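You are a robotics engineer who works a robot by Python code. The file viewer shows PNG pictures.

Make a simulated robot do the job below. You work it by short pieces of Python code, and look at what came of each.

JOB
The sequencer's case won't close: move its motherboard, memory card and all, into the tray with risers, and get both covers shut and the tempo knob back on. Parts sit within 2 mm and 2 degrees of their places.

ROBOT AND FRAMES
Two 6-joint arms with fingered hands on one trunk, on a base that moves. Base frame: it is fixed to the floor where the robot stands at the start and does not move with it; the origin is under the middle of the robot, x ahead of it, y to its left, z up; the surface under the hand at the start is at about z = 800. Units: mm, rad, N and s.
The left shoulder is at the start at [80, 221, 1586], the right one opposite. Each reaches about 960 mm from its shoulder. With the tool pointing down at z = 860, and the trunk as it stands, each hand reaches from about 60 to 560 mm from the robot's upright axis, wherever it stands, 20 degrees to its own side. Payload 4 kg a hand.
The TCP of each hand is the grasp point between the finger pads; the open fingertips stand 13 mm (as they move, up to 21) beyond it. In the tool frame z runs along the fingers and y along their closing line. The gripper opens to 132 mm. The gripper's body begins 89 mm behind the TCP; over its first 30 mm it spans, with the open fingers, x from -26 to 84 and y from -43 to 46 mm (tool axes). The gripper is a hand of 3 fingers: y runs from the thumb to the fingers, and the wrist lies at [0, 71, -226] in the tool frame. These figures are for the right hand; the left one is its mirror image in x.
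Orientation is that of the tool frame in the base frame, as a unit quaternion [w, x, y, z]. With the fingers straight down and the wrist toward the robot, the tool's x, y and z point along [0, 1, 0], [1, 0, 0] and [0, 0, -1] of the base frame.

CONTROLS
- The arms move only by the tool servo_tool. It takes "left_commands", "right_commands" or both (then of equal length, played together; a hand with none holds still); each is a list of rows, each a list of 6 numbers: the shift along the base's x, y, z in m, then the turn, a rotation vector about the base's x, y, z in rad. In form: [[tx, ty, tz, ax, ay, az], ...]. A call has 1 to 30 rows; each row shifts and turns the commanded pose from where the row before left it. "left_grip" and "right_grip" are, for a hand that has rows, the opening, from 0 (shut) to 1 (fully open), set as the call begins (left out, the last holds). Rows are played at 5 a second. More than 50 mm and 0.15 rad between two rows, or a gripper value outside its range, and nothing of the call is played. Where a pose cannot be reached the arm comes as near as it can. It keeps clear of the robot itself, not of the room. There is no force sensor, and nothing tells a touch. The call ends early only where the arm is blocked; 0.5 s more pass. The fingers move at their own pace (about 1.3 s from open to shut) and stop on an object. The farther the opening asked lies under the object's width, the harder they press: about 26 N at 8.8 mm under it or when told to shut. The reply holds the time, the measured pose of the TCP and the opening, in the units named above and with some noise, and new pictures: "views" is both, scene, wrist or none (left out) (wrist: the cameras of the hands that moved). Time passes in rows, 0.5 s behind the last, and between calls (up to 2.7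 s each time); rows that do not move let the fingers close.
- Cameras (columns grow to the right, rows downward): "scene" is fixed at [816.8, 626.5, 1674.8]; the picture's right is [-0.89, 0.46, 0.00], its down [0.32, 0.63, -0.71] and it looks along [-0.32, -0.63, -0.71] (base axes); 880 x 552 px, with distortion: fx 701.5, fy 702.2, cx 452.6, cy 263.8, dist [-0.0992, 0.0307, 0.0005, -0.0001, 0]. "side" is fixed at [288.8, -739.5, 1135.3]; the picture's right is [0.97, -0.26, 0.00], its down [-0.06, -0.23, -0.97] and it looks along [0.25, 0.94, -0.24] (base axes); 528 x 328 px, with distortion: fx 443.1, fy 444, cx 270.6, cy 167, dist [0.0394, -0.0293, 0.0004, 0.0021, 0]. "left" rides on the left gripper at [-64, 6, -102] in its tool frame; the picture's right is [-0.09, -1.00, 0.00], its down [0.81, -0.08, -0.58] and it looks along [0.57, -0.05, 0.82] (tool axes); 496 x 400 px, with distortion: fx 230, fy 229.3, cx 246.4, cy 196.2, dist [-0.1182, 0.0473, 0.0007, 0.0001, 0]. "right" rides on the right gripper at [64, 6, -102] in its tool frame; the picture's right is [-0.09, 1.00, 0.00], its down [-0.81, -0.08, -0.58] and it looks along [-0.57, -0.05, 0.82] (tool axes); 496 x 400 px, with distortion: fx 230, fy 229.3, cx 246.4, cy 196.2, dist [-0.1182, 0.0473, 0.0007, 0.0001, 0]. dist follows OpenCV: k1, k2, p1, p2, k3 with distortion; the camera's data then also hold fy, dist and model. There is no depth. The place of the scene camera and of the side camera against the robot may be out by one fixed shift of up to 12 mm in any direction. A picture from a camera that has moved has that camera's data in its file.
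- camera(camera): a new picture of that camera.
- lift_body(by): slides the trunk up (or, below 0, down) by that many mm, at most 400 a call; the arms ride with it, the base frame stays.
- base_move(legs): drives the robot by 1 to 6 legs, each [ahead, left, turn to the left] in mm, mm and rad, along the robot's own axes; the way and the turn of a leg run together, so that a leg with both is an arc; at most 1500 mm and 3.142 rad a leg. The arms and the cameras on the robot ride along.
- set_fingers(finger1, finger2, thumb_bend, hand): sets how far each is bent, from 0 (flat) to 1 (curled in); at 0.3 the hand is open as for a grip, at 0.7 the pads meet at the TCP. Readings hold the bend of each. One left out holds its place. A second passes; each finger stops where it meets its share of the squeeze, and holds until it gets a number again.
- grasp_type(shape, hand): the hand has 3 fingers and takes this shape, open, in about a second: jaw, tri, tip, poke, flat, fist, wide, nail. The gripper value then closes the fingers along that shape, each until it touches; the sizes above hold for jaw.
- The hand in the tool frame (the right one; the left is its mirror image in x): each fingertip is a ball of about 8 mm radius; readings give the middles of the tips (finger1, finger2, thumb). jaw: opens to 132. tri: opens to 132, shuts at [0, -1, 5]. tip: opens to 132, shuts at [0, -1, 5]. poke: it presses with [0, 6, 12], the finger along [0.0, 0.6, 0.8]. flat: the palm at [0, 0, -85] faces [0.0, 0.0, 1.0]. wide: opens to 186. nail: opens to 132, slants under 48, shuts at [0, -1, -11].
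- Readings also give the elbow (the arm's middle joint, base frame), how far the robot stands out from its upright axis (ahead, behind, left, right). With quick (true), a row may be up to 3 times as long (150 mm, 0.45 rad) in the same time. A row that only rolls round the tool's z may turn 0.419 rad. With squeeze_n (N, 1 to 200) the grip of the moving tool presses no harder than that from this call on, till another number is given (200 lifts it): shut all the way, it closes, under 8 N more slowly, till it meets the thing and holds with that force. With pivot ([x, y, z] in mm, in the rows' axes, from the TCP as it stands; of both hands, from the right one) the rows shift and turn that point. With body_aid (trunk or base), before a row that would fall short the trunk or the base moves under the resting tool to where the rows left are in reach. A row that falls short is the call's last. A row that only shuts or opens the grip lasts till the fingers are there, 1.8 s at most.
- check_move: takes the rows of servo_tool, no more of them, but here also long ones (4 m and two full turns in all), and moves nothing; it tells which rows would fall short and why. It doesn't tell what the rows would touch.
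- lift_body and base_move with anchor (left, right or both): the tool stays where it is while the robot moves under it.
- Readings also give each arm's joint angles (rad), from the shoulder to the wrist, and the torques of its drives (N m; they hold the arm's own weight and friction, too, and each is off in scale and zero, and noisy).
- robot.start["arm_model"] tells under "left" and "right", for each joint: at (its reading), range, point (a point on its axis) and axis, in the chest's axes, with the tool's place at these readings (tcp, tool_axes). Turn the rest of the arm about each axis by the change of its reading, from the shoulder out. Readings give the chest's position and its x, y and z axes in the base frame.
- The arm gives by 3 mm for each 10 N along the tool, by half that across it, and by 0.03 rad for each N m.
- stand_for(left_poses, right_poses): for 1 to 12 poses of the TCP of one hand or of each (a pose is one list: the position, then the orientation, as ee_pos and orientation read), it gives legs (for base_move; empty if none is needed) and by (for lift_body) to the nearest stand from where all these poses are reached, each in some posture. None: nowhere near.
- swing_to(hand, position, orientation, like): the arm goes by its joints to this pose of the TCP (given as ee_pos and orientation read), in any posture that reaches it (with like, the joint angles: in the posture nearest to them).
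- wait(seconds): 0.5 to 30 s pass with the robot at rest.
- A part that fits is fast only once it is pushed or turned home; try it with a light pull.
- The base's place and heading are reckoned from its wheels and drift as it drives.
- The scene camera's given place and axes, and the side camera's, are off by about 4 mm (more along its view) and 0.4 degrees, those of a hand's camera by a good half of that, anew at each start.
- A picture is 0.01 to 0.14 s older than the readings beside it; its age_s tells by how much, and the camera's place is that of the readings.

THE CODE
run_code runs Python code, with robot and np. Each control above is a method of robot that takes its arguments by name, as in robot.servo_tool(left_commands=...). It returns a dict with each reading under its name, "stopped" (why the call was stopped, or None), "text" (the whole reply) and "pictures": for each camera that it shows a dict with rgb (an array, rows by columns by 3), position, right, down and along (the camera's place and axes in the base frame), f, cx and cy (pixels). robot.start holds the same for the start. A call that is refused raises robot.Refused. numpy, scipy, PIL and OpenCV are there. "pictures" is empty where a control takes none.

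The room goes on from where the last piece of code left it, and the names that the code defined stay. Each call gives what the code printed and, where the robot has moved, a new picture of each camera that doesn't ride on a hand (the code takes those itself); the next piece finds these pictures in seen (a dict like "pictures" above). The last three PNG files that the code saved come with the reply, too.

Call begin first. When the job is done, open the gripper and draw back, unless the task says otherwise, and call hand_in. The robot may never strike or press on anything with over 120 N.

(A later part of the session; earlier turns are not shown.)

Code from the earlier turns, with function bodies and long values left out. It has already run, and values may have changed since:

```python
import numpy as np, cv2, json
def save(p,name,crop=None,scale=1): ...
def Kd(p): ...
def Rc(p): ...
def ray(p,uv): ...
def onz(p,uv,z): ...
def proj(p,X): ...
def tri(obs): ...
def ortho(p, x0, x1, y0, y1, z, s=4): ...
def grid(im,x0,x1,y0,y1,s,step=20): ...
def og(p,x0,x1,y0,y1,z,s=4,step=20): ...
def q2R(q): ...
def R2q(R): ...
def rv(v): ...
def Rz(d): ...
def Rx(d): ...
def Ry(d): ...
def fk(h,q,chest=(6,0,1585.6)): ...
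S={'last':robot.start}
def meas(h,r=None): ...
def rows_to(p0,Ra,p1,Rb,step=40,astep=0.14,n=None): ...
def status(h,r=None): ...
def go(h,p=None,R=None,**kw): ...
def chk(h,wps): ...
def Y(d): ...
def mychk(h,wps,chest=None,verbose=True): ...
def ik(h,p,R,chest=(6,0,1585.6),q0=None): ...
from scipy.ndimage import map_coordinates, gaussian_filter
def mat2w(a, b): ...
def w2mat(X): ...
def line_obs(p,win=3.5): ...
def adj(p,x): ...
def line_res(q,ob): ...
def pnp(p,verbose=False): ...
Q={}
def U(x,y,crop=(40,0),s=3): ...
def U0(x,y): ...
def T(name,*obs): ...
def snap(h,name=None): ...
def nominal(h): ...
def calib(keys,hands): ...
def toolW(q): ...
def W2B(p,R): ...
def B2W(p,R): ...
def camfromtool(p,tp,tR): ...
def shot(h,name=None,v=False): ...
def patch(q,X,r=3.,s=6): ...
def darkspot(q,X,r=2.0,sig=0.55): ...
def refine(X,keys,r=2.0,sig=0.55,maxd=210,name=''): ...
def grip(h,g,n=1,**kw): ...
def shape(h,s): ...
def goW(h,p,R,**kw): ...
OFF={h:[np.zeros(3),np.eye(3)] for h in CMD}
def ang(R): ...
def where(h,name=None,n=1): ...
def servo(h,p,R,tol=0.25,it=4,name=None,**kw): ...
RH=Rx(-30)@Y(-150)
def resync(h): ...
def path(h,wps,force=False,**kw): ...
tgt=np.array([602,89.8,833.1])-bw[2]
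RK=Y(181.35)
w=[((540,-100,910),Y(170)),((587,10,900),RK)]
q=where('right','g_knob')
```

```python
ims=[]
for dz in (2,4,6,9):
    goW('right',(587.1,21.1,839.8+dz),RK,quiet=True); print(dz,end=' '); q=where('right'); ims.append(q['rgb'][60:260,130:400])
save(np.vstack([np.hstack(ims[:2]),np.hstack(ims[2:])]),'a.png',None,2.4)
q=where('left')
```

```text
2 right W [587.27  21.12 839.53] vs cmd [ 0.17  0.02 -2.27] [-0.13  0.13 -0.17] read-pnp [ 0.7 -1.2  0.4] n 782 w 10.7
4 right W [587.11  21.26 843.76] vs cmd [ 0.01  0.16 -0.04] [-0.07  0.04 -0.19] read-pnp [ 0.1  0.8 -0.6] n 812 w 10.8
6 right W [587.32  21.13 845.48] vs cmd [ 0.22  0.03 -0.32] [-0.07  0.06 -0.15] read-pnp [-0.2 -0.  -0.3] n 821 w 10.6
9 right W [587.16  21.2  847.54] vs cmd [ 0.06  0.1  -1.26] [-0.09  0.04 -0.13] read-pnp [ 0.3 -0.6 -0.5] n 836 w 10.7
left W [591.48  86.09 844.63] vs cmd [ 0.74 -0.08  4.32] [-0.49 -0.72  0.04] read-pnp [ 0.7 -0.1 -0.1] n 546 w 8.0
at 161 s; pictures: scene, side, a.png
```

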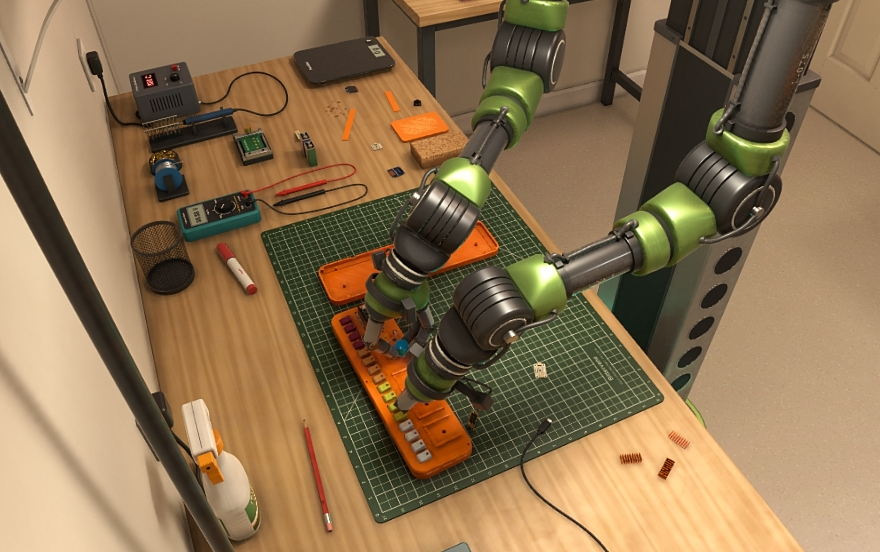

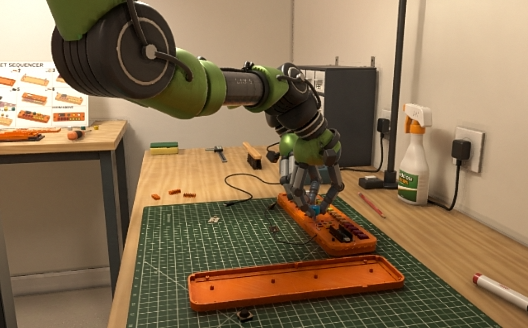

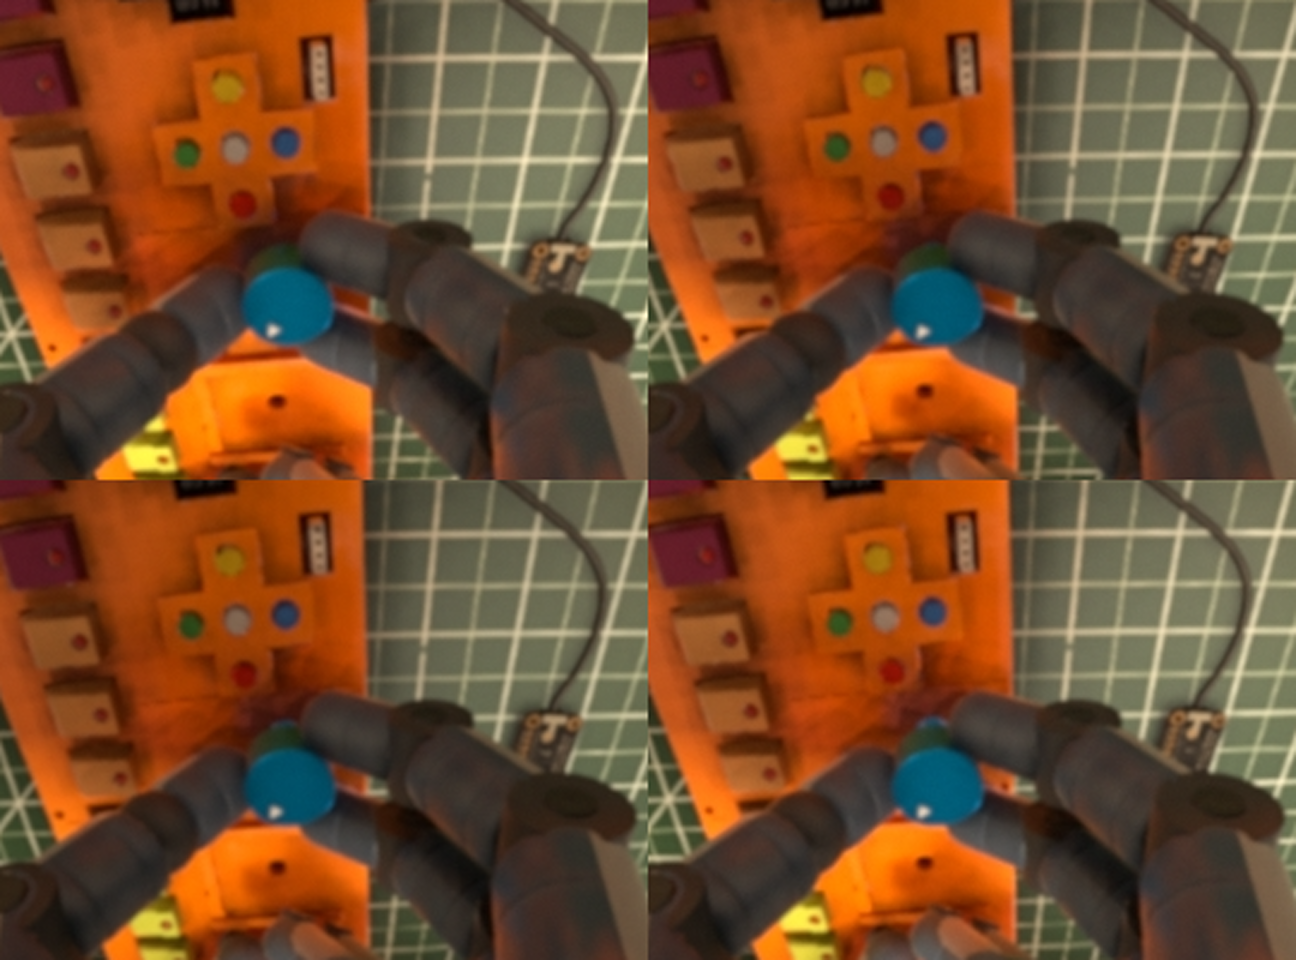

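```python
goW('right',(587.1,21.1,875),RK,step=8)
q=where('right','knob_air'); 
goW('left',tgt+[0,0,40],RH,step=10)
path('right',[((587,15,905),None),((520,-150,915),Y(170)),((480,-330,915),Y(150))])
OFF['left']=[np.zeros(3),np.eye(3)]
path('left',[((590,70,890),Y(-160))],grip=1.0); grip('left',1.0,4)
go('left',(590,-15,865),Y(-178)); q=shot('left','sh0',True); 
go('left',(590,35,865),Y(-178)); q=shot('left','sh1',True); 
save(np.hstack([og(Q[k],560,610,-5,45,834,10,10) for k in ['sh0','sh1']]),'a.png')
save(Q['sh1'],'b.png',(130,40,380,240),4.5)
```

```text
right t 162.4 pos [586.6  20.3 875.3] err [ 1.4 -1.3 -0.2] rerr [-0.18  0.03 -0.49] w 11.1 stop None
right W [586.76  21.18 875.02] vs cmd [-0.34  0.08  0.02] [-0.07  0.11 -0.16] read-pnp [ 0.6 -0.7 -0.8] n 1010 w 11.1
left t 164.1 pos [589.8  84.2 877.2] err [ 0.3 -0.8 -2.8] rerr [-0.22 -0.16  0.24] w 6.9 stop None
right t 167.4 pos [ 480.1 -330.1  916.7] err [ 0.1 -0.1  1.7] rerr [-0.43  0.28  0.  ] w 11.1 stop None
left t 168.8 pos [590.4  69.  888.2] err [ 0.4 -1.  -1.8] rerr [ 0.12 -0.23  0.04] w 130.9 stop None
left g 1.00 w 132.0 [[-12.2, 74.1, 4.8], [12.0, 73.8, 5.6], [-0.4, -74.9, 4.4]] [0.3, 0.3, 0.3] None
left t 171.0 pos [589.8 -15.1 863.8] err [-0.2 -0.1 -1.2] rerr [-0.    0.16  0.11] w 132.0 stop None
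pnp n 741 med 0.07 dpos [-0.72 -0.84 -0.83] drot [ 0.04 -0.07  0.03]
left t 172.2 pos [590.3  33.3 865. ] err [ 0.3 -1.7  0. ] rerr [-0.24  0.08  0.11] w 132.0 stop None
pnp n 793 med 0.07 dpos [-0.28  0.38 -0.83] drot [ 0.02 -0.07 -0.09]
at 172 s; pictures: scene, side, a.png, b.png
```

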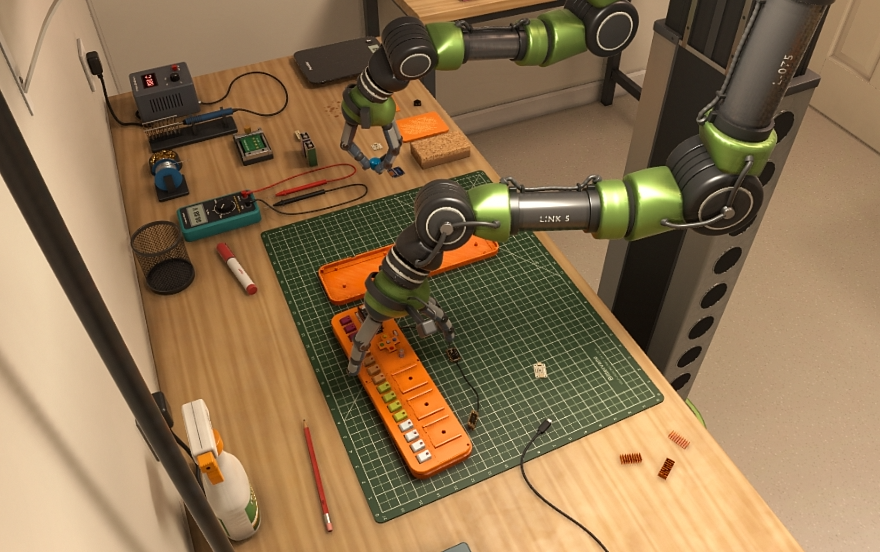

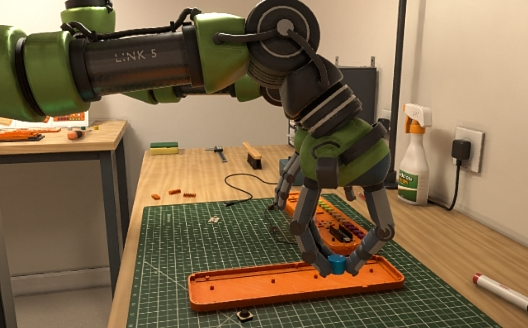

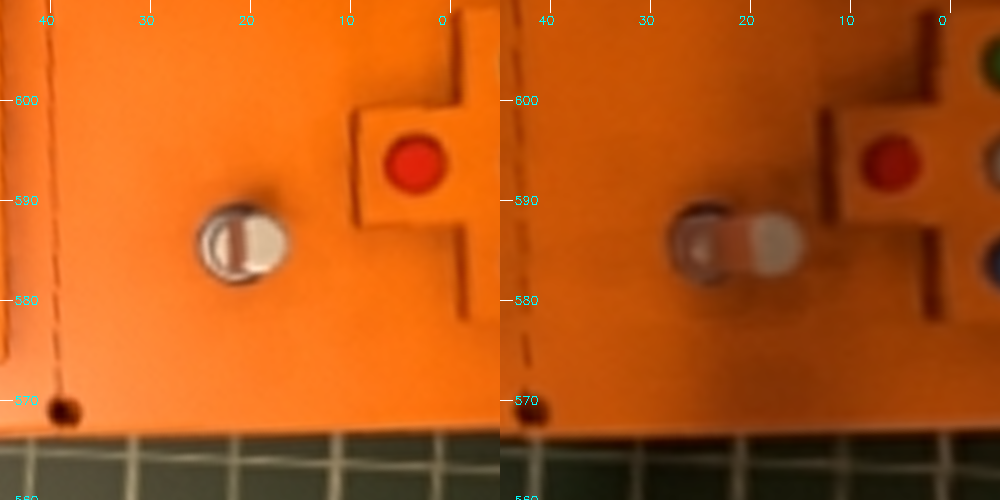

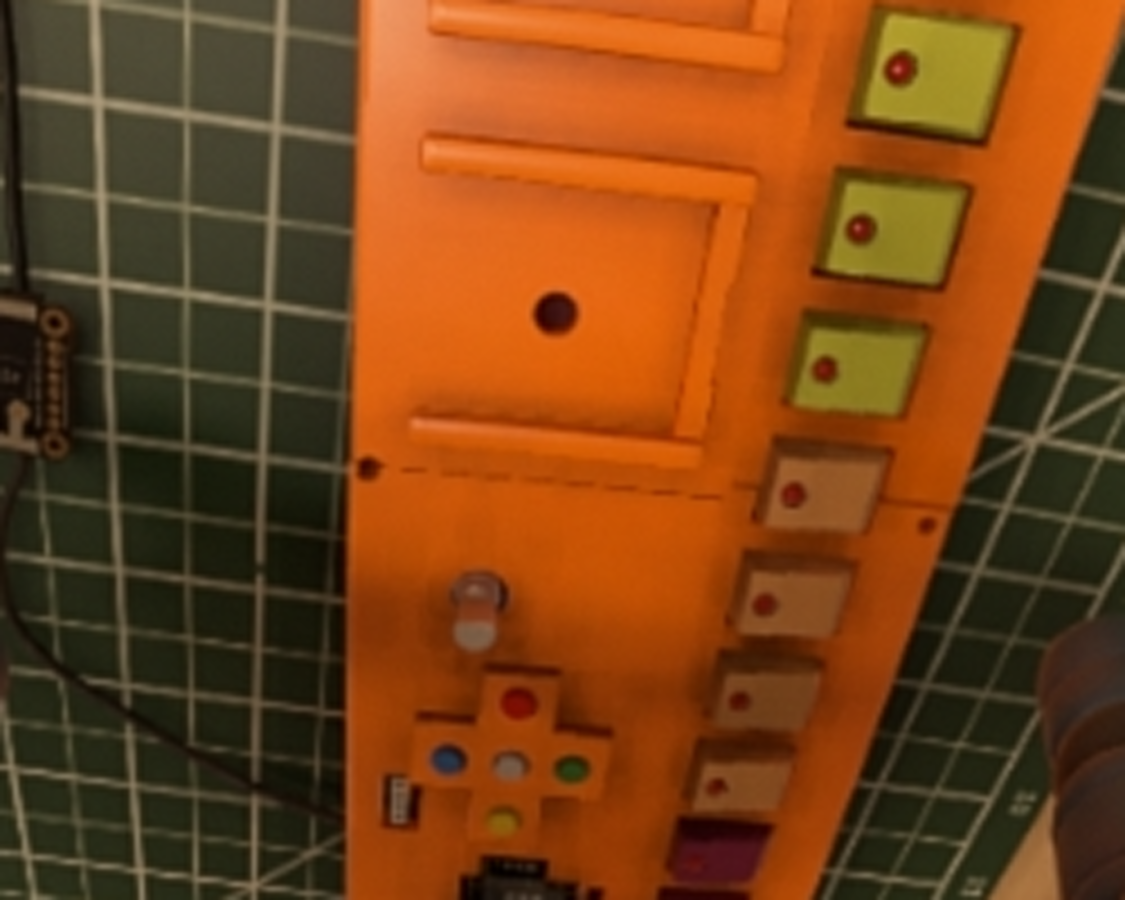

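```python
SK=['sh0','sh1']
for x in [(575,-94.2,824),(566.9,40.3,824),(650.5,41.7,824)]: refine(x,SK,name='cover hole',sig=0.8)
def edge_pts(q,P0,P1,nrm,z,n=12,win=4,kind='orange'):
    # outer edge of orange along a segment, searched along nrm (pointing outward)
    out=[]; im=q['rgb'].astype('f4'); f=im[...,0]-im[...,1]*1.15
    ts=np.linspace(-win,win,81)
    for s in np.linspace(0,1,n):
        c=np.array(P0)*(1-s)+np.array(P1)*s
        X=np.c_[c[None]+ts[:,None]*np.array(nrm)[None],np.full(81,z)]
        uv=proj(q,X)
        if uv.min()<2 or uv[:,0].max()>493 or uv[:,1].max()>397: continue
        v=map_coordinates(f,[uv[:,1],uv[:,0]],order=3); a,b=v[:10].mean(),v[-10:].mean()
        if a-b<35 or b>10: continue
        i=np.where(v>(a+b)/2)[0].max(); 
        if i>=80: continue
        t=ts[i]+0.1*(v[i]-(a+b)/2)/(v[i]-v[i+1]); out.append(c+t*np.array(nrm))
    return np.array(out)
for k in SK+['n0','n1']:
    for nm,a,b,n in [('near',(563,90),(566.5,-70),(-1,0)),('far',(652.5,90),(656,-70),(1,0))]:
        e=edge_pts(Q[k],a,b,n,823.3,24)
        if len(e)>3: c=np.polyfit(e[:,1],e[:,0],1); print(k,nm,len(e),'x(y=0) %.2f ang %.2f'%(c[1],-np.degrees(c[0])))
RC=Y(-178.65)
goW('left',(610,-5,865),RC,grip=0.8); grip('left',0.8,2)
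q=servo('left',(610.2,-5,845),RC); save(q,'a.png',None,2.5)
```

```text
cover hole few 1
cover hole [567.93  38.17 825.08] 2 0.10
cover hole [651.41  39.36 824.  ] 2 0.00
sh0 near 20 x(y=0) 565.52 ang 1.36
sh0 far 21 x(y=0) 656.12 ang 1.13
sh1 near 24 x(y=0) 565.53 ang 1.12
sh1 far 24 x(y=0) 656.08 ang 1.10
n0 near 17 x(y=0) 564.79 ang 1.44
n0 far 20 x(y=0) 655.43 ang 1.42
n1 near 24 x(y=0) 564.58 ang 1.56
n1 far 24 x(y=0) 655.46 ang 1.41
left t 173.4 pos [609.   -7.3 864. ] err [-0.5 -2.5 -2. ] rerr [-0.15 -0.16  0.22] w 102.7 stop None
left g 0.80 w 105.1 [[-11.8, 59.9, 4.2], [12.2, 60.6, 5.2], [0.4, -61.6, 4.0]] [0.38, 0.38, 0.38] None
left at [609.75  -4.5  845.16] err [ 0.45 -0.5  -0.16] [-0.14 -0.38 -0.08] off [-0.3  1.2  1.5] n 555
at 178 s; pictures: scene, side, a.png
```

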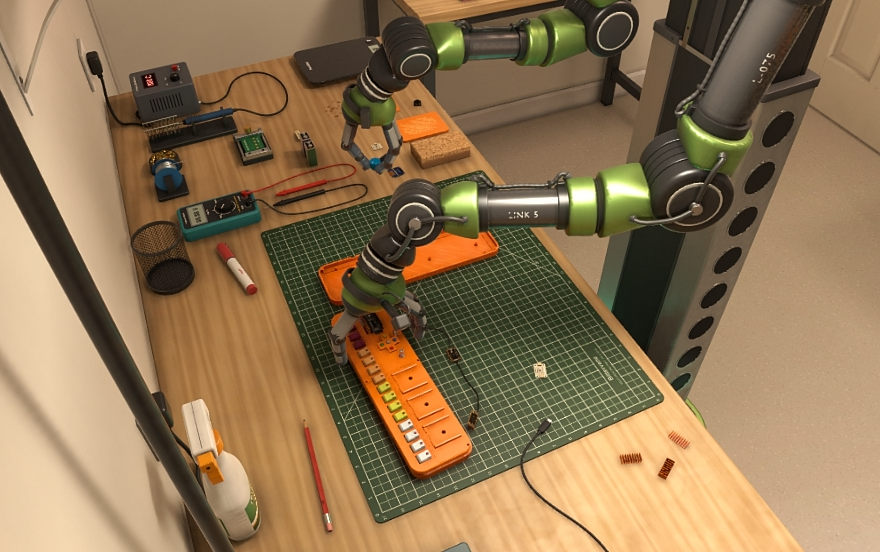

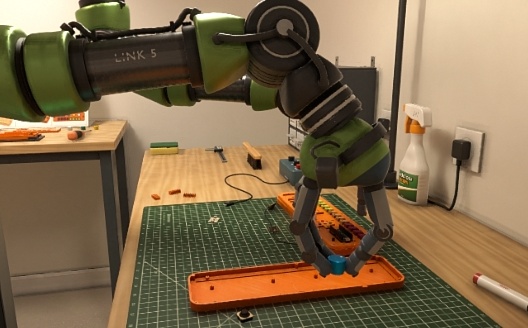

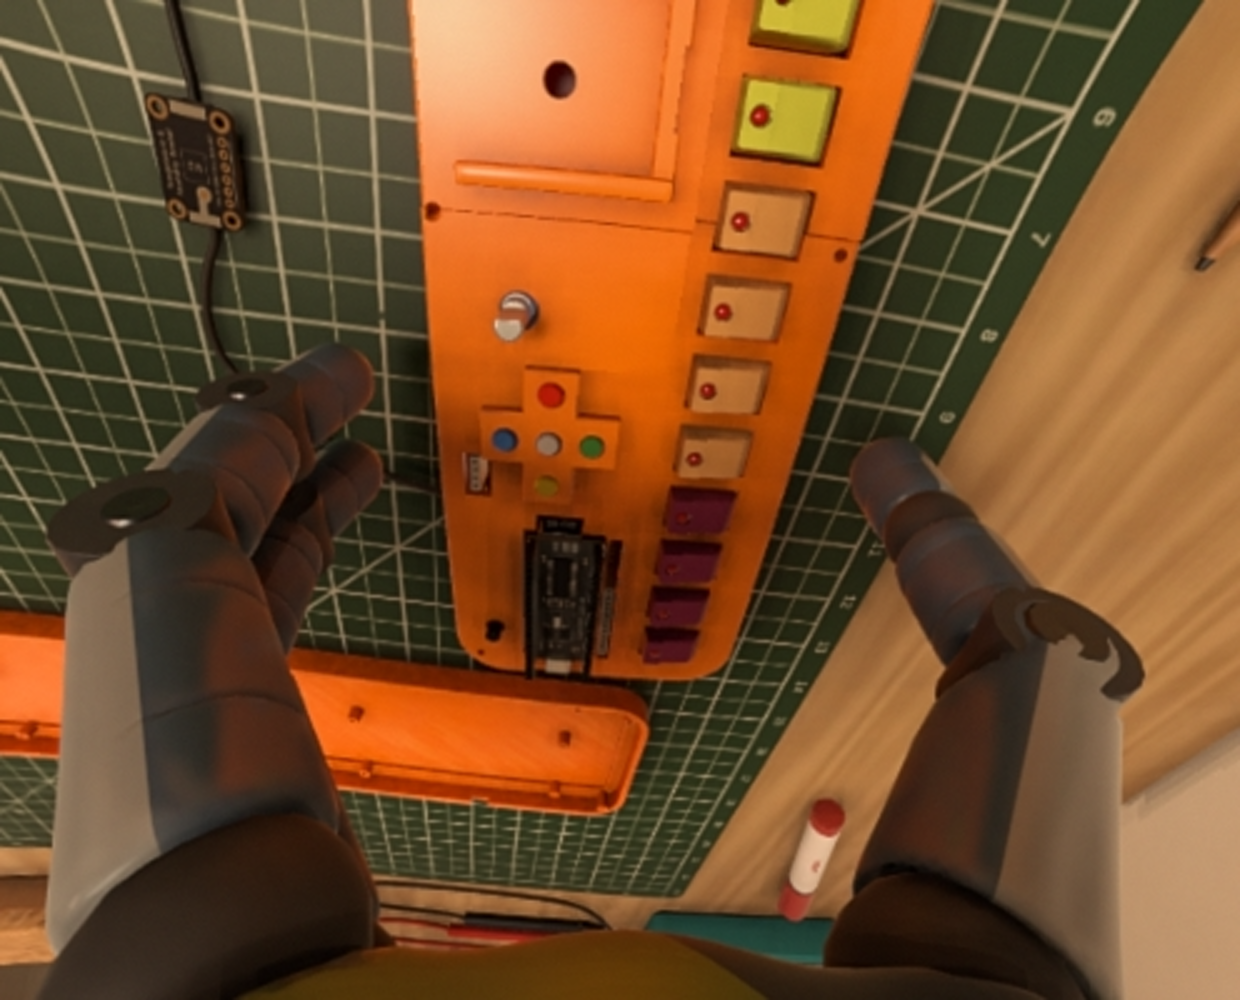

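```python
RC=Y(-178.85)
goW('left',(610.5,-6,832),RC,step=8)
q=servo('left',(610.5,-6,826.6),RC,name='cvR_pre')
grip('left',0.6,5,squeeze_n=10); grip('left',0.6,2)
q=where('left','cvR_g')
save(np.hstack([Q['cvR_pre']['rgb'][:300,60:440],q['rgb'][:300,60:440]]),'a.png',None,2)
```

```text
left t 178.5 pos [610.   -6.  833.8] err [ 0.2 -1.4 -0.6] rerr [-0.32  0.01  0.19] w 105.1 stop None
left at [611.    -5.99 826.84] err [-0.5  -0.01 -0.24] [0.25 0.31 0.2 ] off [-0.2  0.9  1.3] n 466
left g 0.60 w 86.0 [[-11.6, 51.7, 5.2], [12.8, 52.1, 4.6], [0.5, -50.6, 4.5]] [0.43, 0.44, 0.45] None
left g 0.60 w 86.0 [[-11.6, 51.7, 5.2], [12.8, 52.1, 4.6], [0.5, -50.6, 4.5]] [0.43, 0.44, 0.45] None
left W [610.81  -5.89 826.61] vs cmd [0.31 0.11 0.01] [-0.24 -0.3  -0.19] read-pnp [ 1.6 -0.7 -0.6] n 460 w 86.0
at 184 s; pictures: scene, side, a.png
```

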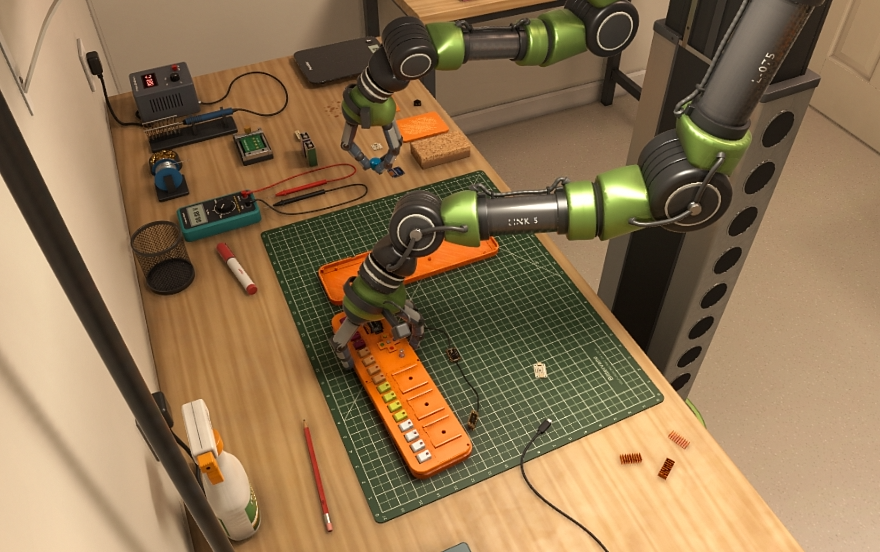

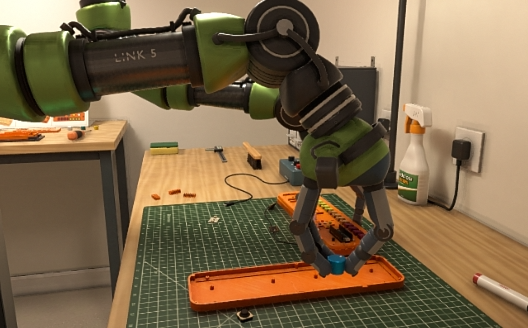

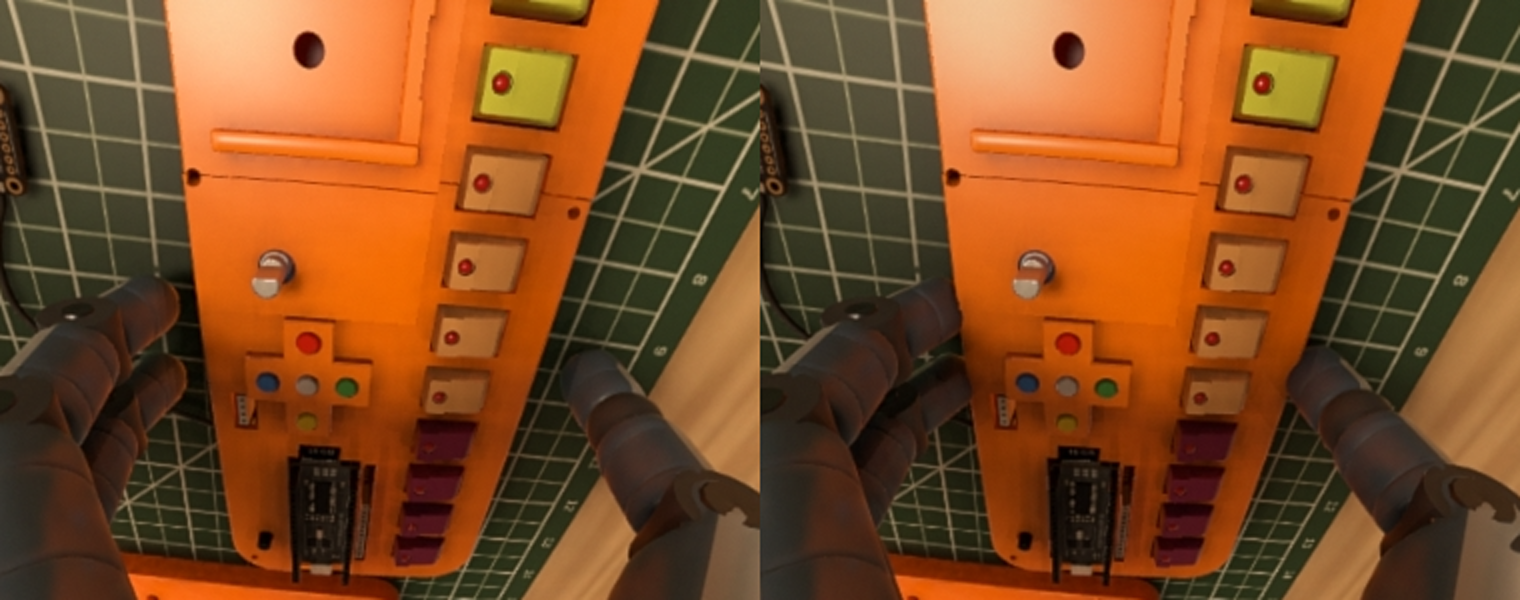

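```python
ims=[]
for dz in (2,4,7,11):
    goW('left',(610.5,-6,826.6+dz),RC,quiet=True); print(dz,end=' '); q=where('left'); ims.append(q['rgb'][40:300,100:400])
save(np.vstack([np.hstack(ims[:2]),np.hstack(ims[2:])]),'a.png',None,2.3)
```

```text
2 left W [610.3   -5.46 829.07] vs cmd [-0.2   0.54  0.47] [-0.23 -0.27 -0.17] read-pnp [ 1.2 -1.1  0.2] n 470 w 86.0
4 left W [610.27  -5.32 831.31] vs cmd [-0.23  0.68  0.71] [-0.23 -0.26 -0.18] read-pnp [ 0.9 -1.3 -1.1] n 481 w 86.0
7 left W [609.92  -6.06 834.75] vs cmd [-0.58 -0.06  1.15] [-0.23 -0.29 -0.18] read-pnp [1.3 0.4 0.2] n 486 w 86.0
11 left W [609.94  -5.88 838.42] vs cmd [-0.56  0.12  0.82] [-0.23 -0.28 -0.2 ] read-pnp [ 2.1 -0.6 -1. ] n 474 w 86.0
at 188 s; pictures: scene, side, a.png
```

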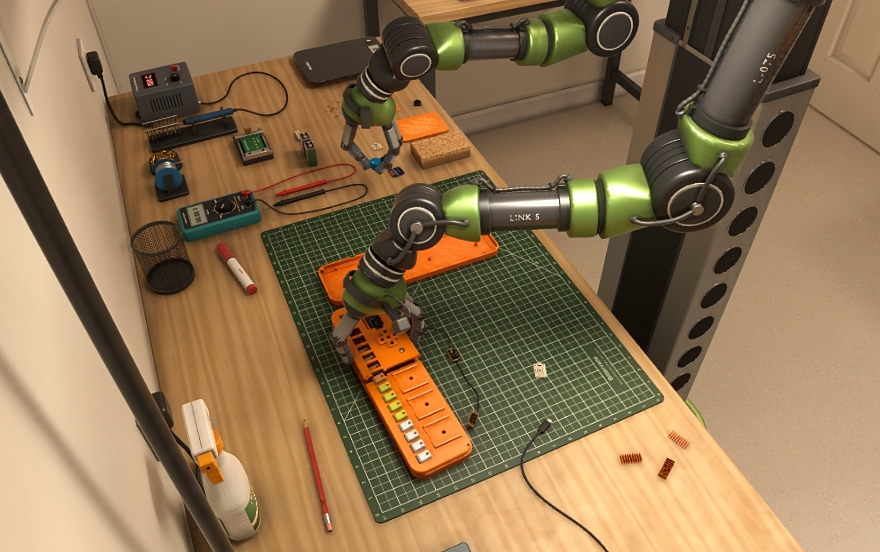

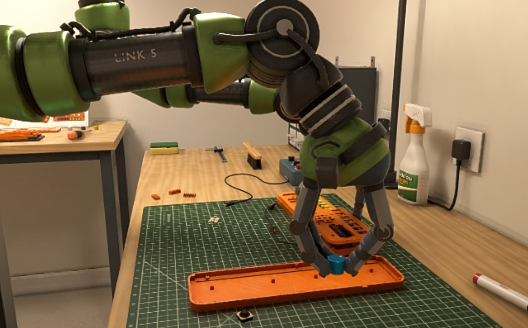

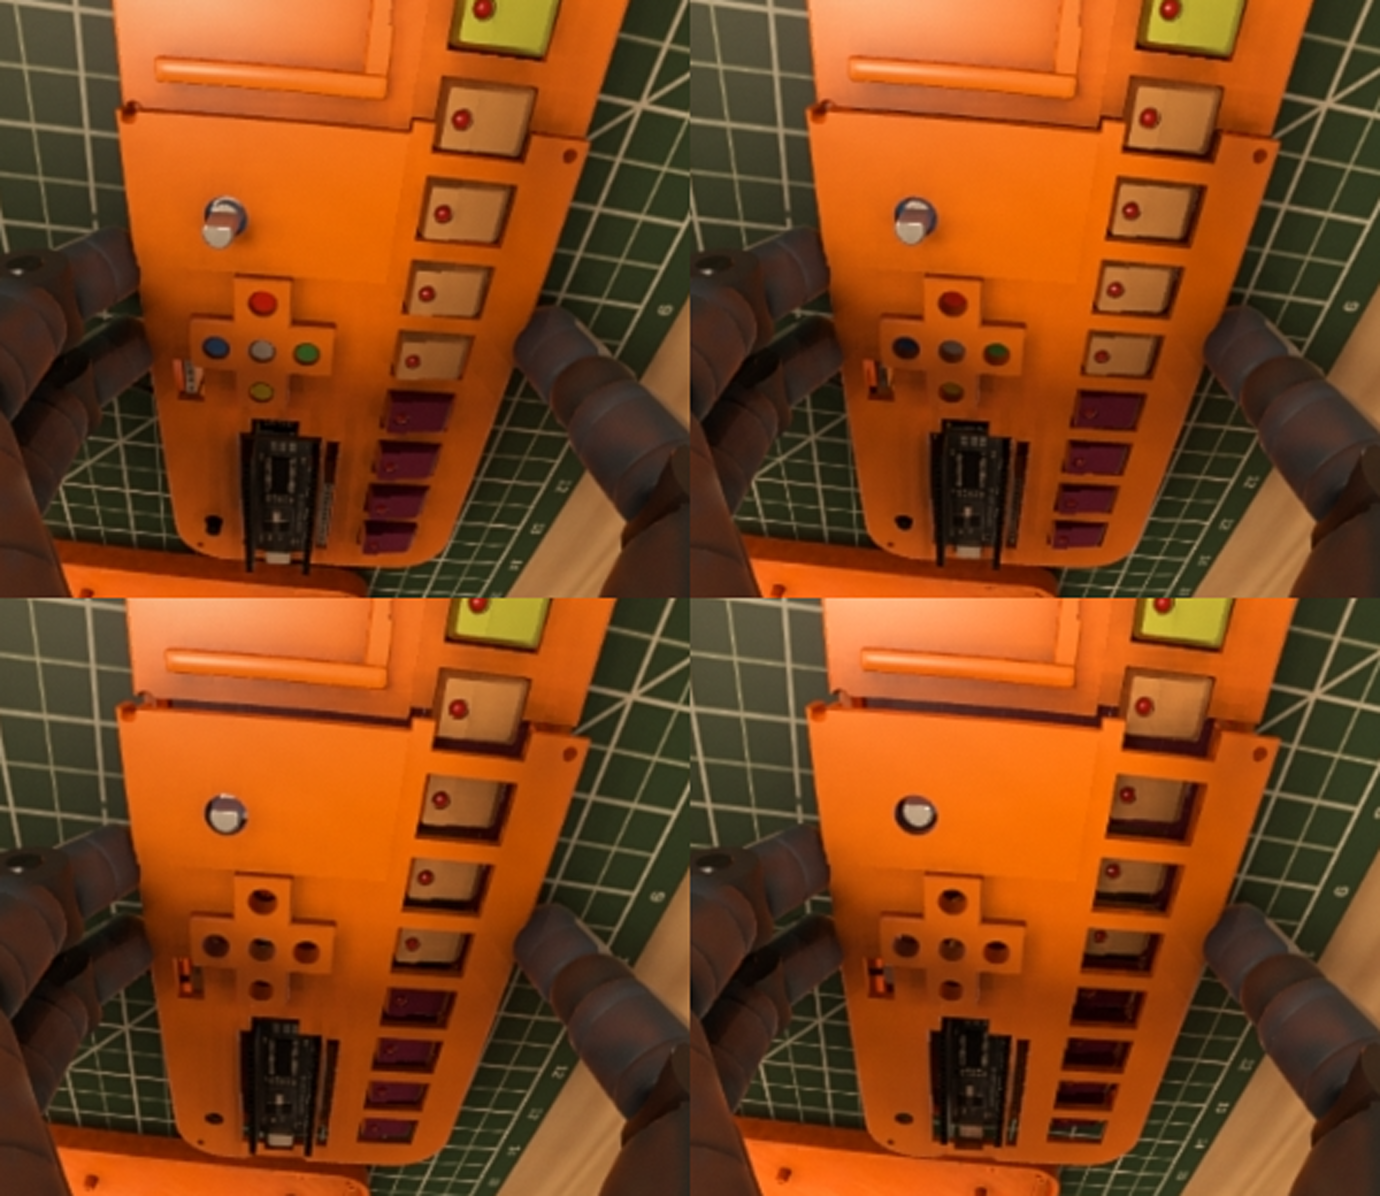

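```python
goW('left',(610.7,-6,856),RC,step=4)
q=where('left','cvR_air')
goW('left',(610.7,-6,890),RC,step=15)
goW('left',(470,20,905),RC)
Rr=Rx(55)@Y(170)
w=[((480,-260,915),Y(170)),((470,-170,890),Rr)]
mychk('right',w); path('right',w)
q=where('right','u1'); save(q['rgb'][::-1,::-1],'a.png',(100,100,400,330),4)
q=where('left'); save(q,'b.png',None,2.5)
```

```text
left t 189.4 pos [610.5  -5.4 856.8] err [ 0.5 -0.5 -1.5] rerr [-0.13 -0.27 -0.05] w 86.0 stop None
left W [610.01  -5.28 856.78] vs cmd [-0.69  0.72  0.78] [-0.24 -0.26 -0.2 ] read-pnp [ 1.  -0.4 -0.8] n 444 w 86.0
left t 190.9 pos [610.7  -6.3 891.9] err [ 0.7 -1.4 -0.4] rerr [-0.05 -0.35 -0.05] w 86.0 stop None
left t 192.3 pos [469.4  19.5 907. ] err [ 0.2 -0.7 -0.3] rerr [-0.05 -0.52 -0.05] w 86.0 stop None
[ 480. -260.  915.] err 0.0 margin 0.19 [-0.1  -0.39  0.    2.08 -0.21 -1.02 -2.82]
[ 470. -170.  890.] err 49.4 margin 0.00 [ 0.16 -0.37  0.    1.84  0.79 -0.94 -3.  ]
[ 480. -260.  915.] err 0.0 margin 0.19 [-0.1  -0.39  0.    2.08 -0.21 -1.02 -2.82]
[ 470. -170.  890.] err 49.4 margin 0.00 [ 0.16 -0.37  0.    1.84  0.79 -0.94 -3.  ]
Traceback (most recent call last):
  File "code34", line 8, in <module>
    mychk('right',w); path('right',w)
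                      ~~~~^^^^^^^^^^^
  File "code25", line 10, in path
    if e>1: mychk(h,wps); raise RuntimeError('out of reach %.1f'%e)
                          ^^^^^^^^^^^^^^^^^^^^^^^^^^^^^^^^^^^^^^^^^
RuntimeError: out of reach 49.4
at 192 s; pictures: scene, side
```

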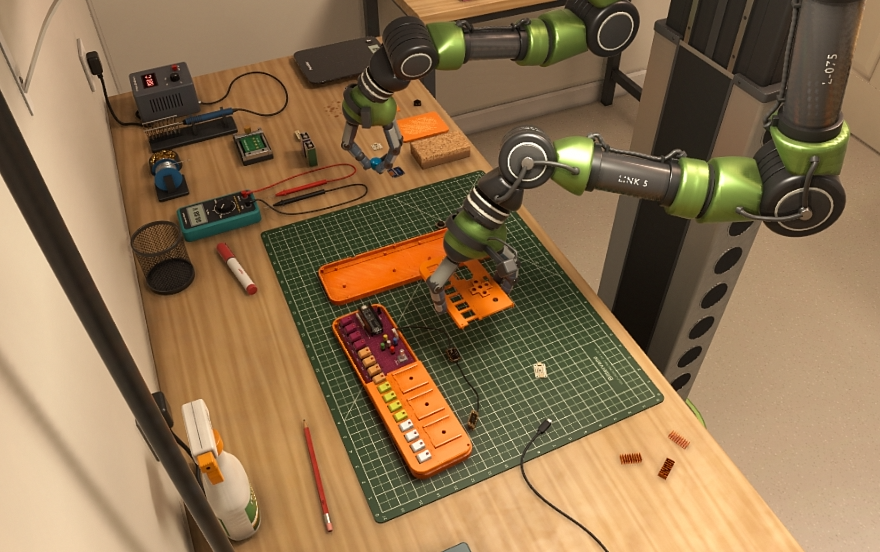

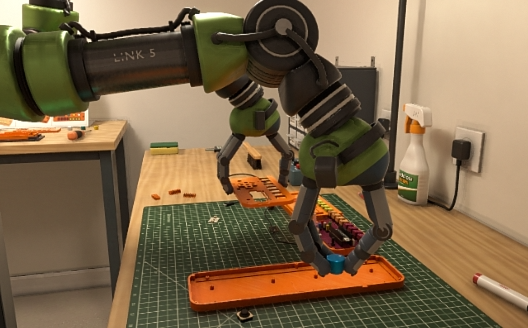

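```python
def VR(az,tilt): return Rz(az)@Ry(-tilt)@Y(90)
def VL(az,tilt): return Rz(az)@Ry(-tilt)@Y(-90)
w=[((470,-140,885),VR(55,60))]
mychk('right',w)
wl=[((500,10,920),Rx(-25)@Y(-150))]
mychk('left',wl)
path('left',wl); path('right',w)
q=where('right','u1'); save(q['rgb'][::-1,::-1],'a.png',None,2.5)
```

```text
[ 470. -140.  885.] err 5.3 margin 0.00 [-0.14 -0.59  0.    1.77  1.05 -0.04 -3.  ]
[500.  10. 920.] err 0.0 margin 0.57 [-0.35 -0.27  0.    1.99 -0.18 -1.15 -2.11]
left t 193.7 pos [501.7   9.8 918.7] err [ 1.7 -0.2 -1.3] rerr [-0.16 -0.11  0.17] w 85.6 stop None
[ 470. -140.  885.] err 4.9 margin 0.00 [-0.13 -0.59  0.    1.78  1.05 -0.05 -3.  ]
Traceback (most recent call last):
  File "code35", line 8, in <module>
    path('left',wl); path('right',w)
                     ~~~~^^^^^^^^^^^
  File "code25", line 10, in path
    if e>1: mychk(h,wps); raise RuntimeError('out of reach %.1f'%e)
                          ^^^^^^^^^^^^^^^^^^^^^^^^^^^^^^^^^^^^^^^^^
RuntimeError: out of reach 4.9
at 194 s; pictures: scene, side
```

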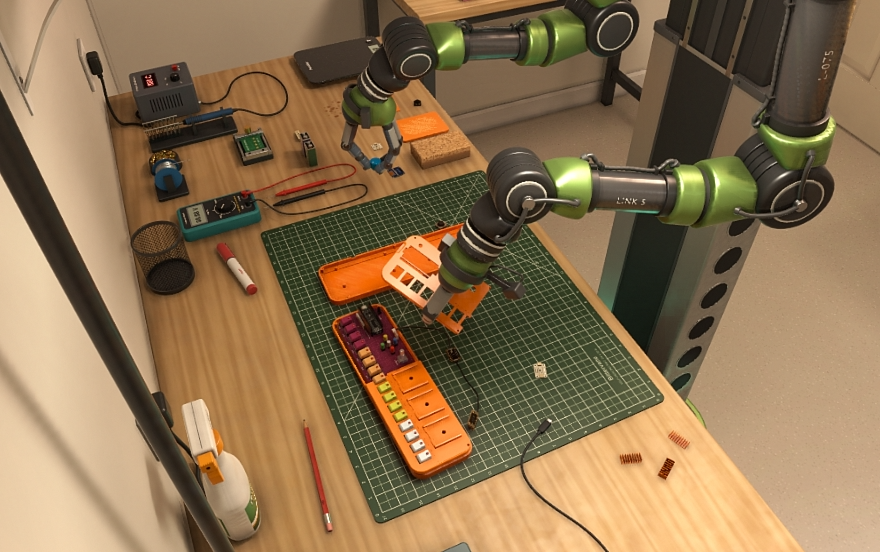

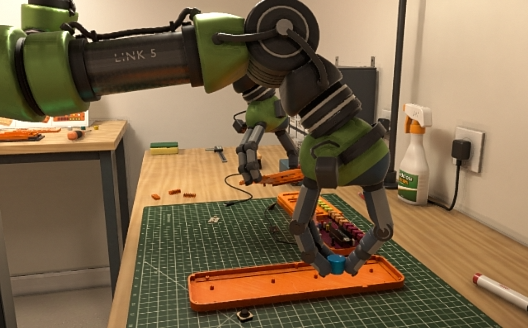

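```python
for az,tl in [(35,55),(25,60),(30,65)]:
    w=[((480,-250,915),Y(125)),((470,-130,880),VR(az,tl))]
    print(az,tl); e=mychk('right',w)
w=[((480,-250,915),Y(125)),((470,-130,880),VR(25,60))]
path('right',w)
q=where('right','u1'); save(q['rgb'][::-1,::-1],'a.png',None,2.5)
```

```text
35 55
[ 480. -250.  915.] err 0.0 margin 0.51 [-0.29 -0.28  0.    2.01 -0.66 -1.49 -1.92]
[ 470. -130.  880.] err 0.0 margin 0.51 [-0.74 -0.57  0.    1.8  -1.25 -0.85 -0.36]
25 60
[ 480. -250.  915.] err 0.0 margin 0.51 [-0.29 -0.28  0.    2.01 -0.66 -1.49 -1.92]
[ 470. -130.  880.] err 0.0 margin 0.52 [-0.95 -0.52  0.    1.72 -1.28 -1.18 -0.1 ]
30 65
[ 480. -250.  915.] err 0.0 margin 0.51 [-0.29 -0.28  0.    2.01 -0.66 -1.49 -1.92]
[ 470. -130.  880.] err 0.0 margin 0.51 [-0.89 -0.55  0.    1.68 -1.44 -1.02  0.03]
right t 196.7 pos [ 471.3 -129.4  880.6] err [1.3 0.6 0.6] rerr [ 0.07  0.42 -0.09] w 9.3 stop None
right W [ 470.55 -128.89  879.26] vs cmd [-0.36  0.87 -0.26] [0.14 0.6  0.2 ] read-pnp [0.5 0.3 0.6] n 337 w 9.3
at 197 s; pictures: scene, side, a.png
```

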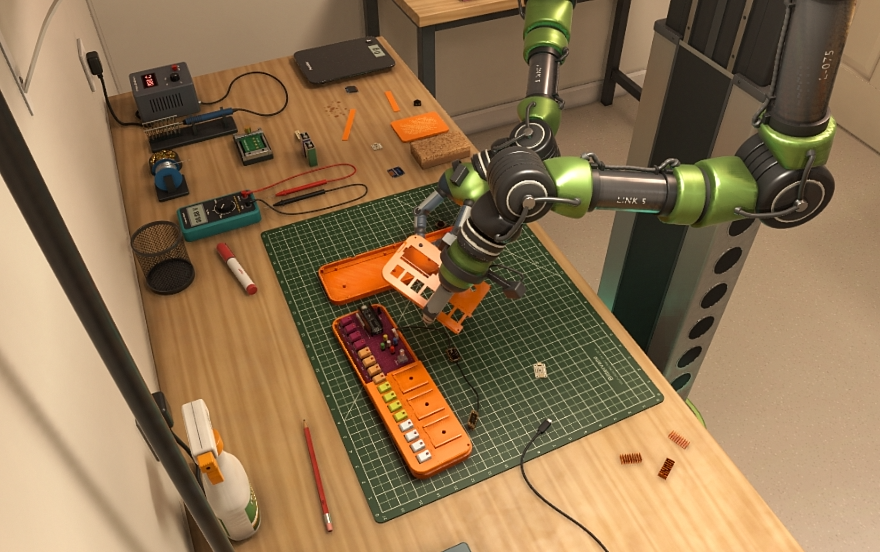

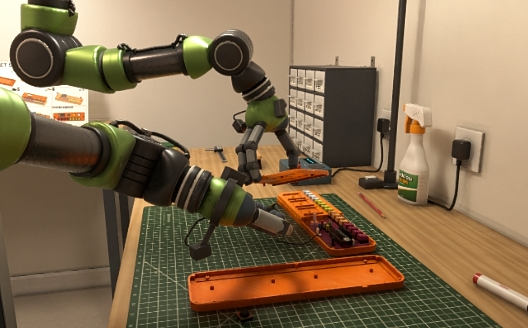

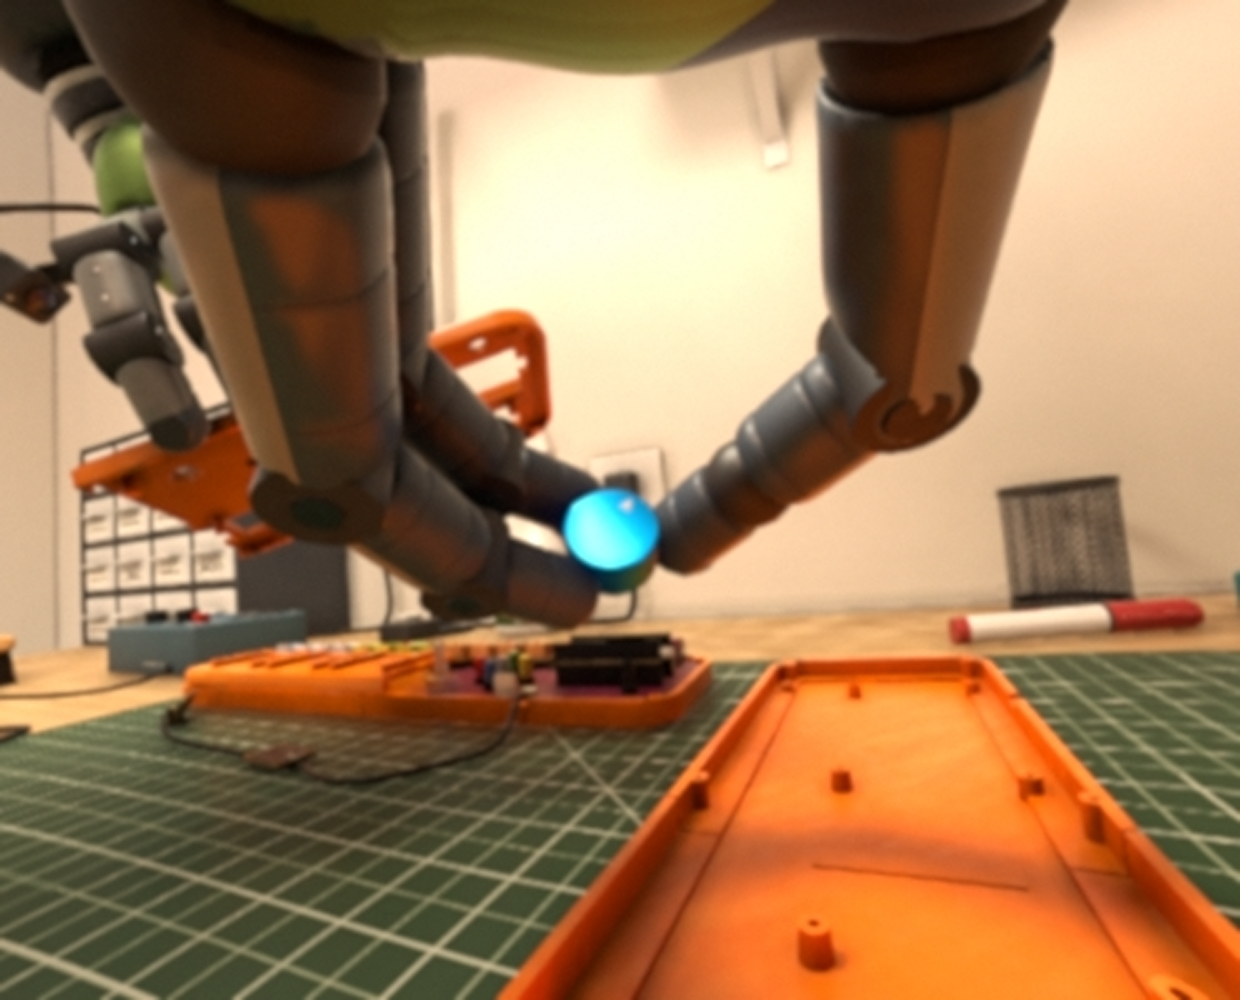

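```python
wl=[((520,-10,975),None),((560,-65,985),Rx(-20)@Y(-150))]
mychk('left',wl); path('left',wl)
q=where('right','u2'); save(q['rgb'][::-1,::-1],'a.png',(140,20,380,220),5)
print(S['last']['right_fingertips'])
```

```text
[520. -10. 975.] err 0.0 margin 0.49 [-0.39 -0.18  0.    2.07 -0.19 -1.34 -2.1 ]
[560. -65. 985.] err 0.0 margin 0.56 [-0.53  0.01  0.    1.92 -0.32 -1.44 -2.02]
left t 198.6 pos [560.3 -65.8 984.1] err [ 0.3 -0.8 -0.9] rerr [-0.18 -0.14  0.23] w 85.6 stop None
right W [ 470.95 -129.28  879.04] vs cmd [ 0.04  0.47 -0.49] [0.14 0.67 0.18] read-pnp [0.5 0.1 0.6] n 370 w 9.3
[[12.1, 14.2, 5.0], [-11.9, 11.6, 4.8], [-0.4, -12.4, 4.2]]
at 199 s; pictures: scene, side, a.png
```

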